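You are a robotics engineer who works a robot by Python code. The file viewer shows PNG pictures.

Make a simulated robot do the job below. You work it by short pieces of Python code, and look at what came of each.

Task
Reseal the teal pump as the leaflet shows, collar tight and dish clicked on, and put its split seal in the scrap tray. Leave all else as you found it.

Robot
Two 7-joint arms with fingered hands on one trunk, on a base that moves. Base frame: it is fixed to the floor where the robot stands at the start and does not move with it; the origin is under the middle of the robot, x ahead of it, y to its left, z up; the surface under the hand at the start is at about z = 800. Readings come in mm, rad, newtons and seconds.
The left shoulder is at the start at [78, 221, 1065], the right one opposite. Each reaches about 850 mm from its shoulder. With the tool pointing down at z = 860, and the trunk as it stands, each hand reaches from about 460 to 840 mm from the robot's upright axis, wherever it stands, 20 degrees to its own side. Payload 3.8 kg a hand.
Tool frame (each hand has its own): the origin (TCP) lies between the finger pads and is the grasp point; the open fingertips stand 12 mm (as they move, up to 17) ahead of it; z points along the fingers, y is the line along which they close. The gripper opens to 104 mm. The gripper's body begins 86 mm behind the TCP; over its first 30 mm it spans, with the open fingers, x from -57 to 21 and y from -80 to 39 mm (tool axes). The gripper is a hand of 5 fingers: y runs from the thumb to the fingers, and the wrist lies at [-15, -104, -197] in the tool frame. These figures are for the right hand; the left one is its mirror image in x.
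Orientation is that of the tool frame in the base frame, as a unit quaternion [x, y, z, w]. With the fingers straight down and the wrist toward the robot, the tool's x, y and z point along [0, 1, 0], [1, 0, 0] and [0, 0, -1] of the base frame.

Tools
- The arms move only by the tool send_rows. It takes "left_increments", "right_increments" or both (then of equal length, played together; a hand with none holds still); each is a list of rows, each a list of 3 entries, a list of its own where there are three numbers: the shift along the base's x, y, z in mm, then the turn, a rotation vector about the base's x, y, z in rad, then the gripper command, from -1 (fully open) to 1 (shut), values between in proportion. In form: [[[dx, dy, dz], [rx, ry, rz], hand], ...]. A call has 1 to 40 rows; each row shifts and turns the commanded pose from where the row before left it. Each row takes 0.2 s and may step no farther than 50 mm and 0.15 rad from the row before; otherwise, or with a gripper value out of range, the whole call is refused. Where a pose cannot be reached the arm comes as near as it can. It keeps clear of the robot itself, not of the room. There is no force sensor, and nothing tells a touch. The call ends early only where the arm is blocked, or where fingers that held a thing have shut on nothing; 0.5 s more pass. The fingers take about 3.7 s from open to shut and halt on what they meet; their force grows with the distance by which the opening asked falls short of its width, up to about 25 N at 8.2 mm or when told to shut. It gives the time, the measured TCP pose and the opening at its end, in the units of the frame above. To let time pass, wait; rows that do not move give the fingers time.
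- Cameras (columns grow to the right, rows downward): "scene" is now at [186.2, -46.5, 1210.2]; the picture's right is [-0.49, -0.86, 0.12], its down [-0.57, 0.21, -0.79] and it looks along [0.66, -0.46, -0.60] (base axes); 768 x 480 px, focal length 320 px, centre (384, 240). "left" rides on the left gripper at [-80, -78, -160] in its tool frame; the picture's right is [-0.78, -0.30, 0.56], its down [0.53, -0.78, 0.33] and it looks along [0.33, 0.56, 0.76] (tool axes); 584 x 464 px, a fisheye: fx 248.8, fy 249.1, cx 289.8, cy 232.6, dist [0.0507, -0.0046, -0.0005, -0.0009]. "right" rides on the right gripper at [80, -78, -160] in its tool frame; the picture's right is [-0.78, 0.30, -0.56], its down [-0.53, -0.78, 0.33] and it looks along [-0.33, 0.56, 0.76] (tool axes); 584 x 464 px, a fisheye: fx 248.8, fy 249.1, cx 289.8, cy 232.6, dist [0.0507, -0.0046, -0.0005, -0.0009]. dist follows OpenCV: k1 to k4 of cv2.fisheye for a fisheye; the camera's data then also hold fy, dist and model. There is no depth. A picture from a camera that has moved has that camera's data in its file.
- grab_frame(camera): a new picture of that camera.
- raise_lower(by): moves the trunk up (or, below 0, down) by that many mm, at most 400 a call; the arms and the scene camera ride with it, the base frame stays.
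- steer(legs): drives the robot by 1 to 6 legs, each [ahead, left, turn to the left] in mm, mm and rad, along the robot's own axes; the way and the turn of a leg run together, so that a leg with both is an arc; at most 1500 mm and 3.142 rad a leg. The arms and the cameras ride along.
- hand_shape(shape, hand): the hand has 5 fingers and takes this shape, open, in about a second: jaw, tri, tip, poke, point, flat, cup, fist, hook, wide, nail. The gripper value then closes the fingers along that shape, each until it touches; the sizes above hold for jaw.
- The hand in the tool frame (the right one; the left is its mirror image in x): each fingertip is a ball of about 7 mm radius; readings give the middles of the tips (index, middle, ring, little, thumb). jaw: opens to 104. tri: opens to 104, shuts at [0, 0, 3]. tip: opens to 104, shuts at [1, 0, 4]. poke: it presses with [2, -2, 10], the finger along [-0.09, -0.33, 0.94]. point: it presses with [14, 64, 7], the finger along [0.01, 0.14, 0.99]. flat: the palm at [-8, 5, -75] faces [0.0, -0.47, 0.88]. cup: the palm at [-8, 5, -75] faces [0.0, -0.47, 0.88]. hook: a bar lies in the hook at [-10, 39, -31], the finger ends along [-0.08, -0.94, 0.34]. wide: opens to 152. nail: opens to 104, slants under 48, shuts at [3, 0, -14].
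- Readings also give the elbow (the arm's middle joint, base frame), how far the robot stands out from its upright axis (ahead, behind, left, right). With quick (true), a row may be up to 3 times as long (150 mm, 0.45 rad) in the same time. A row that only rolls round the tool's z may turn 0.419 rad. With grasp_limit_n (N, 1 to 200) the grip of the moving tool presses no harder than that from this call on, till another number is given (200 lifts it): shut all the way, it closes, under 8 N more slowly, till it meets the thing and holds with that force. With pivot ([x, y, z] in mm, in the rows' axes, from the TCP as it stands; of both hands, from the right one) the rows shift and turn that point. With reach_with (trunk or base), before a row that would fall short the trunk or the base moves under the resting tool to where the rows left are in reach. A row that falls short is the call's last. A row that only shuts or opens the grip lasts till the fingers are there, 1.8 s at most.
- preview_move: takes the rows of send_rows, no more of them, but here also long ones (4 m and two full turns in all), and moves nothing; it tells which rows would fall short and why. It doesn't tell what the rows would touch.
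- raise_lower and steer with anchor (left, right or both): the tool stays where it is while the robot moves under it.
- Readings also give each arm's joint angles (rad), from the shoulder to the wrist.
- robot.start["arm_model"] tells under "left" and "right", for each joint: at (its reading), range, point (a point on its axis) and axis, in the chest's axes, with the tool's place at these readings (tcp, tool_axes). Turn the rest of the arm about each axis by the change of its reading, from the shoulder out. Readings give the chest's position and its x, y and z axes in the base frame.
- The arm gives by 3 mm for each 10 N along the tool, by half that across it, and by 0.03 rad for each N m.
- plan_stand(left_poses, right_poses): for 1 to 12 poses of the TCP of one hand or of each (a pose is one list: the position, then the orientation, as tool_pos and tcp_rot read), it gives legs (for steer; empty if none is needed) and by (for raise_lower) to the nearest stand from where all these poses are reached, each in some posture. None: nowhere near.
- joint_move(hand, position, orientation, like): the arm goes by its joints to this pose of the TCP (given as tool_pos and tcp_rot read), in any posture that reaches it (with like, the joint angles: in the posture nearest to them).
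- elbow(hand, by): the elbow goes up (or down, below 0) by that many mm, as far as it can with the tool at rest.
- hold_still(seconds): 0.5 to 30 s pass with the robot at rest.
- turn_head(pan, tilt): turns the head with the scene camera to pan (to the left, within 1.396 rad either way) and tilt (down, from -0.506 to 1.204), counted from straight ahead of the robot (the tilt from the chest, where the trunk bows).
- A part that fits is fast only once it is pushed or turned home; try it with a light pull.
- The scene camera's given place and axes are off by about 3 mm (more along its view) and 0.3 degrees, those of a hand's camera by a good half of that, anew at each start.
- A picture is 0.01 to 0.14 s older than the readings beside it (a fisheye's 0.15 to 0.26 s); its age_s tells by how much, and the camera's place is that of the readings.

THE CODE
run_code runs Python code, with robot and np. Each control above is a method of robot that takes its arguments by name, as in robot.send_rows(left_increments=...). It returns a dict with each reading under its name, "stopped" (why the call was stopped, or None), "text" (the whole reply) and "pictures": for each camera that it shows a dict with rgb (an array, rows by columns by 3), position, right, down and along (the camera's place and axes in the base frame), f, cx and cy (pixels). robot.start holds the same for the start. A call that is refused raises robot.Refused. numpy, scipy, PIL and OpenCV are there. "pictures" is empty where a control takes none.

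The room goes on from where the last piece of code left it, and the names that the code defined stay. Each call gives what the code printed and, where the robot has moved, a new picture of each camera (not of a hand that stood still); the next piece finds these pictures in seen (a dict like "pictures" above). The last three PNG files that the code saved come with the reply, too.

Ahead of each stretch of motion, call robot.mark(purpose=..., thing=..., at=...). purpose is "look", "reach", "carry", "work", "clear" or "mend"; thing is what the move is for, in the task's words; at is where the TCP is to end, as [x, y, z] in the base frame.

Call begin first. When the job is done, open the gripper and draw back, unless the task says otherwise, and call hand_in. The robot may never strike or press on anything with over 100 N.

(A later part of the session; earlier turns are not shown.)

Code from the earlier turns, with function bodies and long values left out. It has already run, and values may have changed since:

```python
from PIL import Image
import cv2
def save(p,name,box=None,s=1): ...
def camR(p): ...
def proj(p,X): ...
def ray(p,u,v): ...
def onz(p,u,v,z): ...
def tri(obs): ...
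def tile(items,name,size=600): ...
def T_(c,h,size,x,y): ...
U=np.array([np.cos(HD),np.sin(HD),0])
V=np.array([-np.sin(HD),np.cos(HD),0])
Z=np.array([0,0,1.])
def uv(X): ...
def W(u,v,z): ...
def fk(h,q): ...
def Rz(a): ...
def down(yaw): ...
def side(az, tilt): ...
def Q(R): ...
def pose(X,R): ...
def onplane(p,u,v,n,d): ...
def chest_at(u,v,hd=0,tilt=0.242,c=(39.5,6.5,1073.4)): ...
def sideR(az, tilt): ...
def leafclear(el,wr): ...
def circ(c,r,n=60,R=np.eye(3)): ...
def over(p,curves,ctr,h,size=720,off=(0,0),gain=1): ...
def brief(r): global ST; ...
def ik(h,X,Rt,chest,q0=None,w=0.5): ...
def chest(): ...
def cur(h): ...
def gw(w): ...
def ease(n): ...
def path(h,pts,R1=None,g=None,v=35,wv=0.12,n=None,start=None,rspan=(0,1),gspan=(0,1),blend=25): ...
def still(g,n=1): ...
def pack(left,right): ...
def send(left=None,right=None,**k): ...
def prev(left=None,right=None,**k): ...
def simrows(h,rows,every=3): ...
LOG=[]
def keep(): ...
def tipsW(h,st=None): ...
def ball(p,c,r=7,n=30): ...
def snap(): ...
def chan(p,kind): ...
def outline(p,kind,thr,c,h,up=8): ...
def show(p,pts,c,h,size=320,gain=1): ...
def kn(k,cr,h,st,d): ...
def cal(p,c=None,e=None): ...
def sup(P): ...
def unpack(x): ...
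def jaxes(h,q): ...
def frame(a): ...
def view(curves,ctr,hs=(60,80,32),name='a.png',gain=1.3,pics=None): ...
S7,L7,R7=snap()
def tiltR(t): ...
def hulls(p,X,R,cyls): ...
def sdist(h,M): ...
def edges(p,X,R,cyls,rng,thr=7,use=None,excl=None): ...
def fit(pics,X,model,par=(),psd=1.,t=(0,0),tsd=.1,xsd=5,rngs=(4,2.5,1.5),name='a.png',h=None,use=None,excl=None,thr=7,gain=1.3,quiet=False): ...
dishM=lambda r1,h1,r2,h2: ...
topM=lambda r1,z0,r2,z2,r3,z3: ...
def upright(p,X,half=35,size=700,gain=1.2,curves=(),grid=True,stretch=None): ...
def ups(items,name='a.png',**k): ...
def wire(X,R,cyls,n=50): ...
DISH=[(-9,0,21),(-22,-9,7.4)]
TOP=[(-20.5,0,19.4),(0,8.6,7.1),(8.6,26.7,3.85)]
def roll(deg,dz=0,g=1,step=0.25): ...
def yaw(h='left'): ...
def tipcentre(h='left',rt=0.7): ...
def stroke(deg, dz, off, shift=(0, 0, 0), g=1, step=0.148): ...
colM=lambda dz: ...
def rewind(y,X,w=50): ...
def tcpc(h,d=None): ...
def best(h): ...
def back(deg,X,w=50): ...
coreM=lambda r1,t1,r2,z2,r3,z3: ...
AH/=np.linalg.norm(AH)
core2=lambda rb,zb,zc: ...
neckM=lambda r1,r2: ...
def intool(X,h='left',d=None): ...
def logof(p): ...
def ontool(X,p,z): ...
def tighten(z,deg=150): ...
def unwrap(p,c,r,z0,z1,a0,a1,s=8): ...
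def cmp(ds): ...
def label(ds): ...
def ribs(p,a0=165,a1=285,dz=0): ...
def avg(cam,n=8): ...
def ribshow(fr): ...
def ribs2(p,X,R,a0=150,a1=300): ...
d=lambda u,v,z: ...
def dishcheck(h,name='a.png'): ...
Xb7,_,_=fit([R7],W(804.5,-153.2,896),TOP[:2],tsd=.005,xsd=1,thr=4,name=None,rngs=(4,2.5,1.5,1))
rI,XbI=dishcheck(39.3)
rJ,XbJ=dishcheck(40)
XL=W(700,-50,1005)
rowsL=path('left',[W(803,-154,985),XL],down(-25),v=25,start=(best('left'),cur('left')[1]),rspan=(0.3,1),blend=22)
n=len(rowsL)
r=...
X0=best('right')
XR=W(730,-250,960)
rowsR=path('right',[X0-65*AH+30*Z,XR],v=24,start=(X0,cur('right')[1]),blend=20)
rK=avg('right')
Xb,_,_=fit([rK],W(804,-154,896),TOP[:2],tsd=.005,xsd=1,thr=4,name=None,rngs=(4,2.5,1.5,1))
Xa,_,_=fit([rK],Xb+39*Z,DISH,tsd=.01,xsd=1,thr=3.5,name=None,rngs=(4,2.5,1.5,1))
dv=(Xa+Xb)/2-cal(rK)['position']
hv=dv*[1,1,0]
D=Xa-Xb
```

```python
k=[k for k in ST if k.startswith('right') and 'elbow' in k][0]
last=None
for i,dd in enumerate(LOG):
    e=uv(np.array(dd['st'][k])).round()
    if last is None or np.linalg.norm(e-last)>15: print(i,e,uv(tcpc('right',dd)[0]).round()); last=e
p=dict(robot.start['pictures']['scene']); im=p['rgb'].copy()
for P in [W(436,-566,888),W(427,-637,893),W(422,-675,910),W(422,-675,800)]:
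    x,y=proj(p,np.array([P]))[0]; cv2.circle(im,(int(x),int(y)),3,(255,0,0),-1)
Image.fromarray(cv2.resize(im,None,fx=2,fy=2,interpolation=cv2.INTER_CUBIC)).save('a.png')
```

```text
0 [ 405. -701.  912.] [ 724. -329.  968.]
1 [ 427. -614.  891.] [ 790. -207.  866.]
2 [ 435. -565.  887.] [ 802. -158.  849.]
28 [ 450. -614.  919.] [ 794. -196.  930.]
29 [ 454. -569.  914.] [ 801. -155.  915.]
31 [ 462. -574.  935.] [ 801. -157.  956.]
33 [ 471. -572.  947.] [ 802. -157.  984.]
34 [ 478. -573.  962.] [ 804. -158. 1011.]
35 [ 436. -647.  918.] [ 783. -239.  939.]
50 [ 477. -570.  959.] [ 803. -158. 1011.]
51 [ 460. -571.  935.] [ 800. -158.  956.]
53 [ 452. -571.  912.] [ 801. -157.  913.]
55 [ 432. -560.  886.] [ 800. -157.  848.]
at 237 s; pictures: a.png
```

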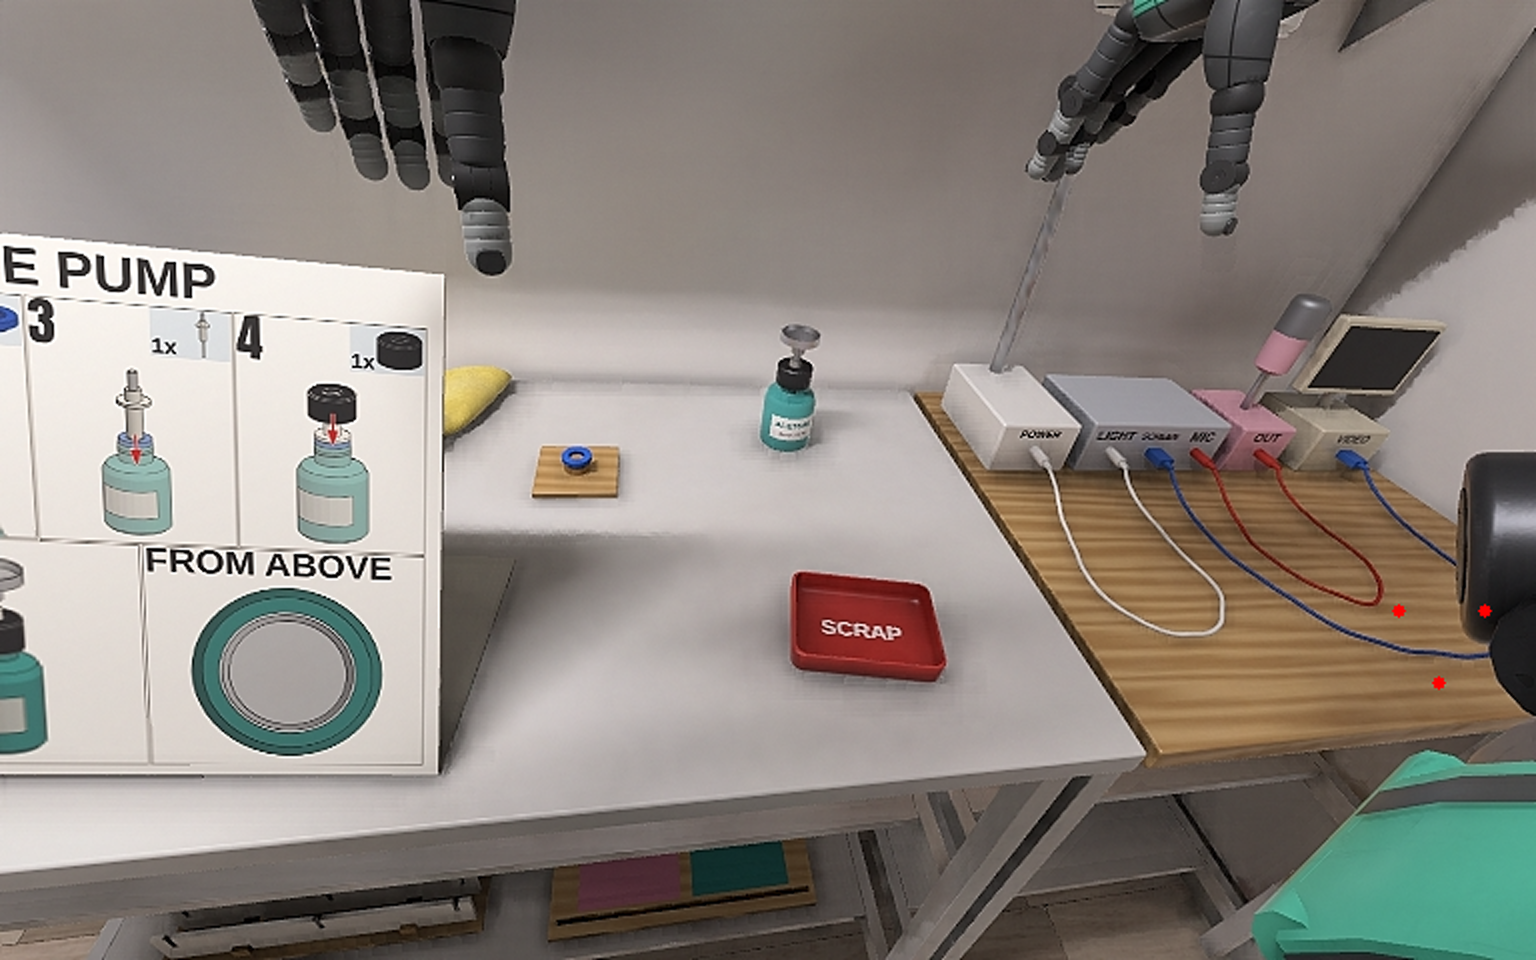

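```python
XR=W(728,-315,965)
robot.mark(purpose="clear",thing="teal pump",at=XR.tolist())
rowsR=path('right',[X0-60*AH+22*Z,XR],v=26,start=(X0,cur('right')[1]),blend=20)
r=send(right=rowsR); s_,l_,r_=snap()
sK,lK,rK=avg('scene'),avg('left'),avg('right')
p0=dict(robot.start['pictures']['scene']); p0['cam']='scene'
Xq=W(804.5,-153.3,865)
ups([(p0,Xq),(sK,Xq),(rK,Xq)],'a.png',half=85,size=640,gain=1.2)
Xq=W(527,-174,805)
ups([(p0,Xq),(sK,Xq),(lK,Xq)],'b.png',half=100,size=640,gain=1.2)
Image.fromarray(np.vstack([cv2.resize(unwrap(p,W(804.5,-153.3,0),28.5,808,852,110,290,6),(1080,170)) for p in (p0,LOG[0]['scene'],sK,LOG[0]['right'],rK)])).save('c.png')
```

```text
t 239.2 stopped None
  left uv [ 699.   -51.6 1004.6] w 61.3 el [ 339.  148. 1079.] q [ 1.84  1.2  -1.21  1.75  1.57 -1.31  0.13]
  right uv [ 727.5 -314.   965.1] w 81.4 el [ 399. -733.  931.] q [ 1.15  0.71 -0.96  1.99  0.53 -0.72  1.99]
at 239 s; pictures: scene, right, a.png, b.png, c.png
```

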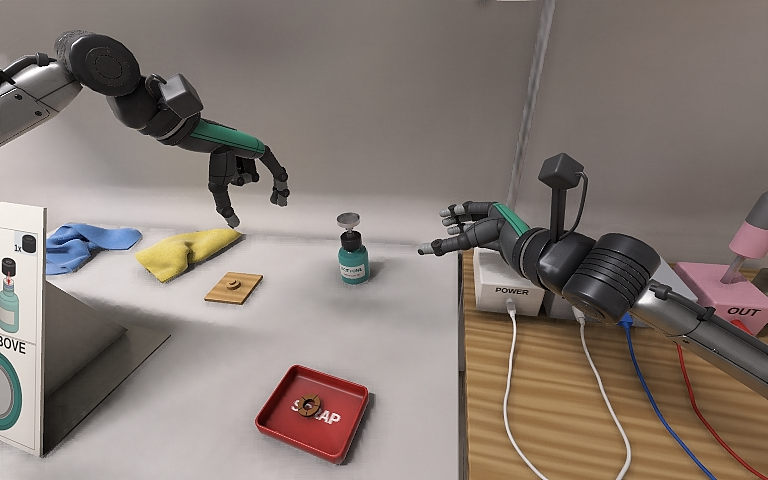

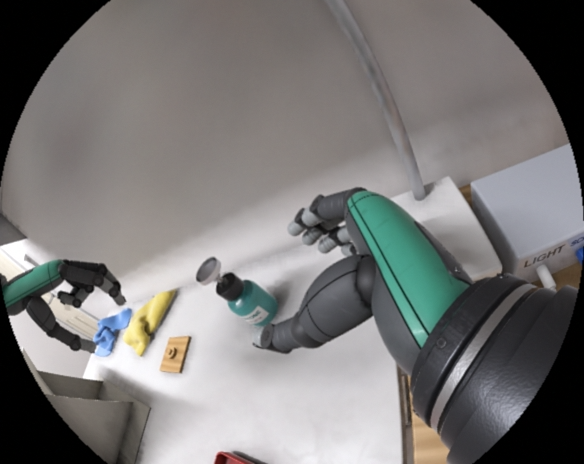

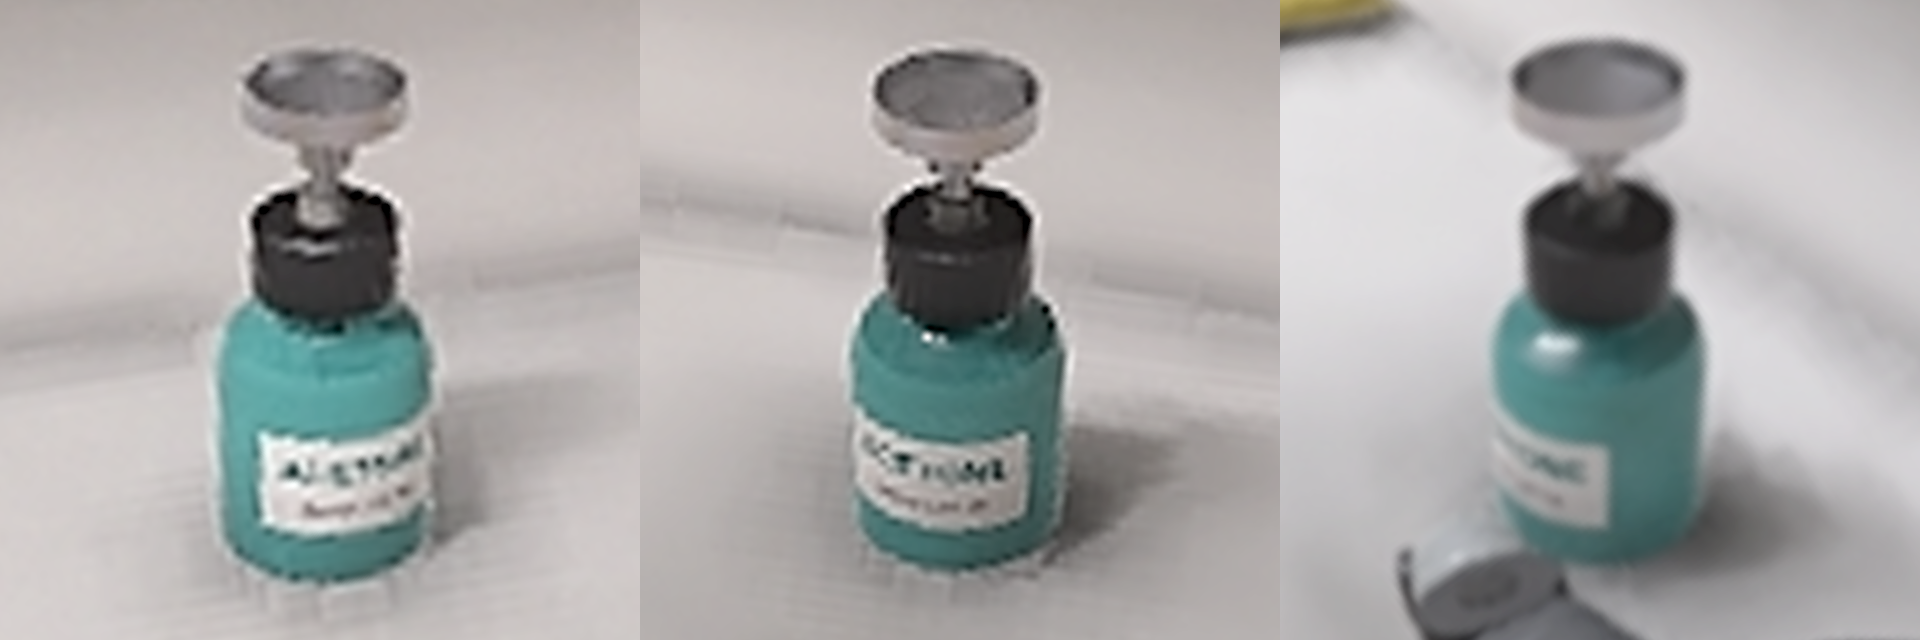

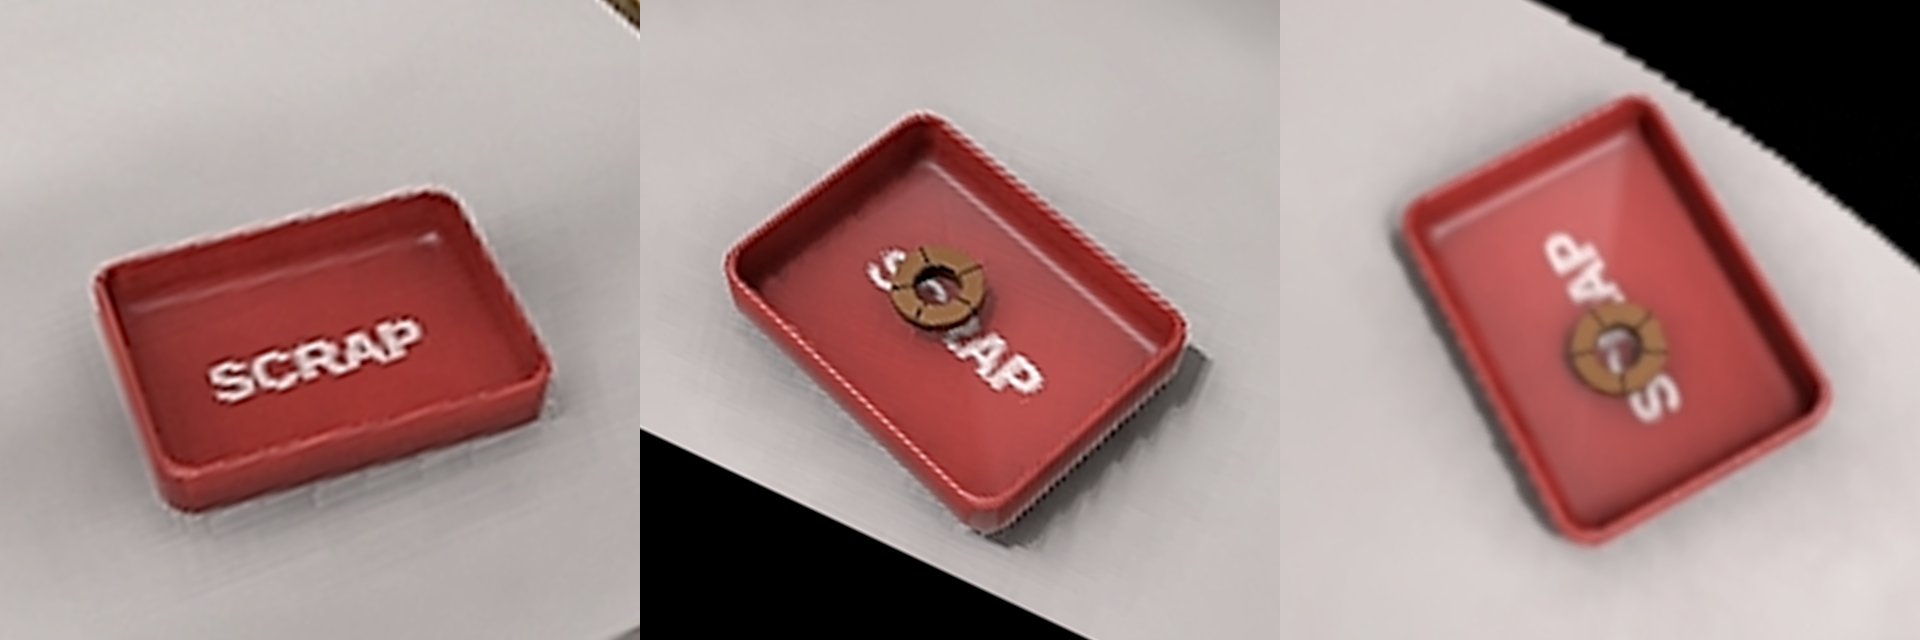

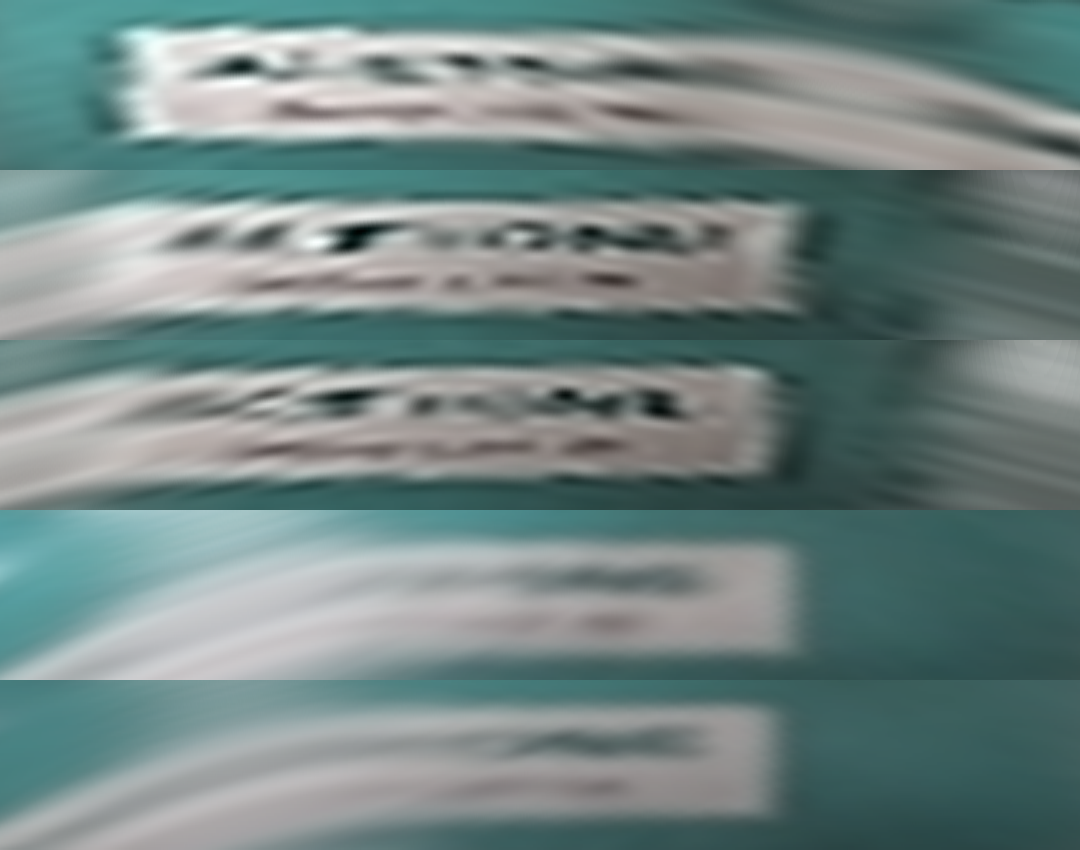

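```python
def topd(p,z=812):
    u=np.arange(930,380,-1.); v=np.arange(350,-900,-1.); Vv,Uu=np.meshgrid(v,u)
    P=Uu.reshape(-1,1)*U+Vv.reshape(-1,1)*V+z*Z
    q=proj(cal(p),P).reshape(len(u),len(v),2).astype(np.float32)-.5
    return cv2.remap(p['rgb'],q[...,0],q[...,1],cv2.INTER_CUBIC)
Image.fromarray(np.vstack([topd(p0),topd(sK)])).save('a.png')
Image.fromarray(np.vstack([LOG[0]['scene']['rgb'],sK['rgb']])).save('b.png')
```

```text
at 239 s; pictures: a.png, b.png
```

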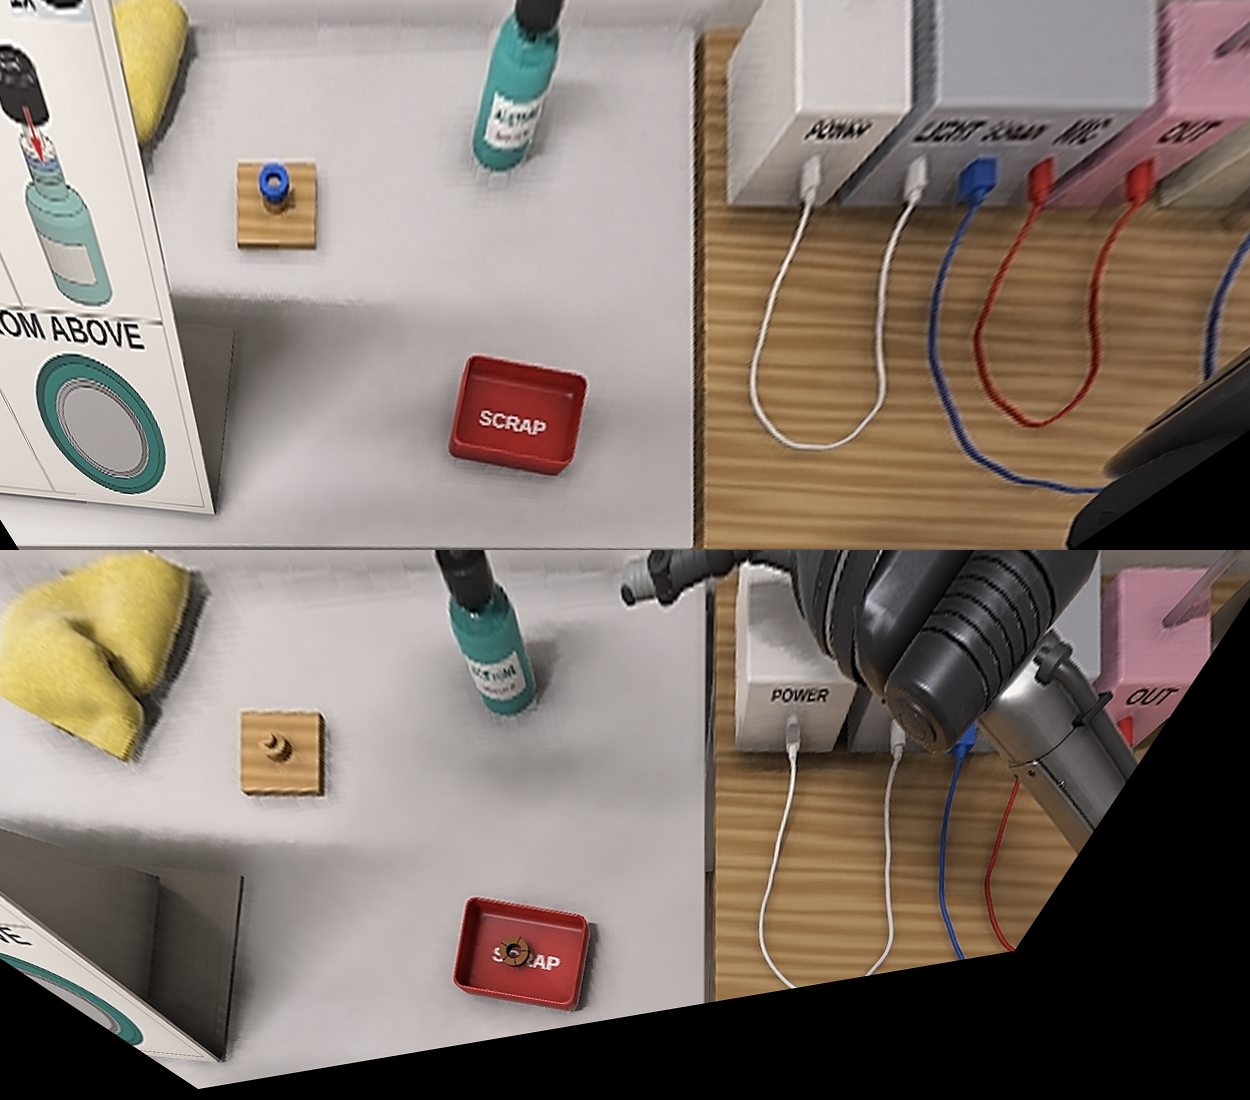

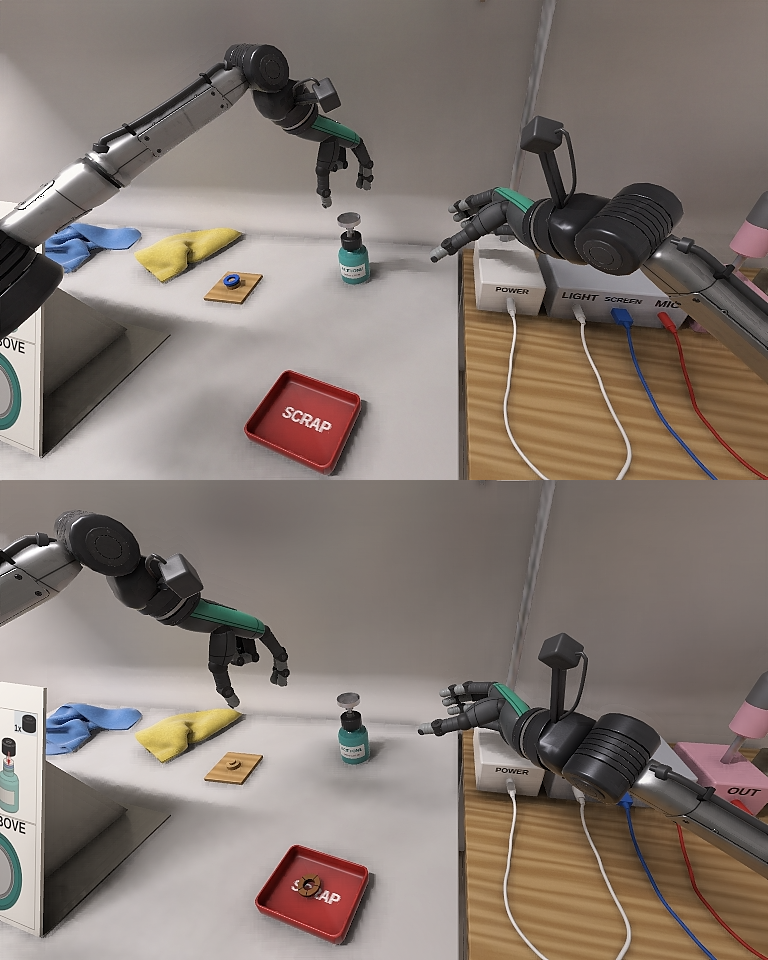

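Request:
hand_in()

```text
Handed in.
```

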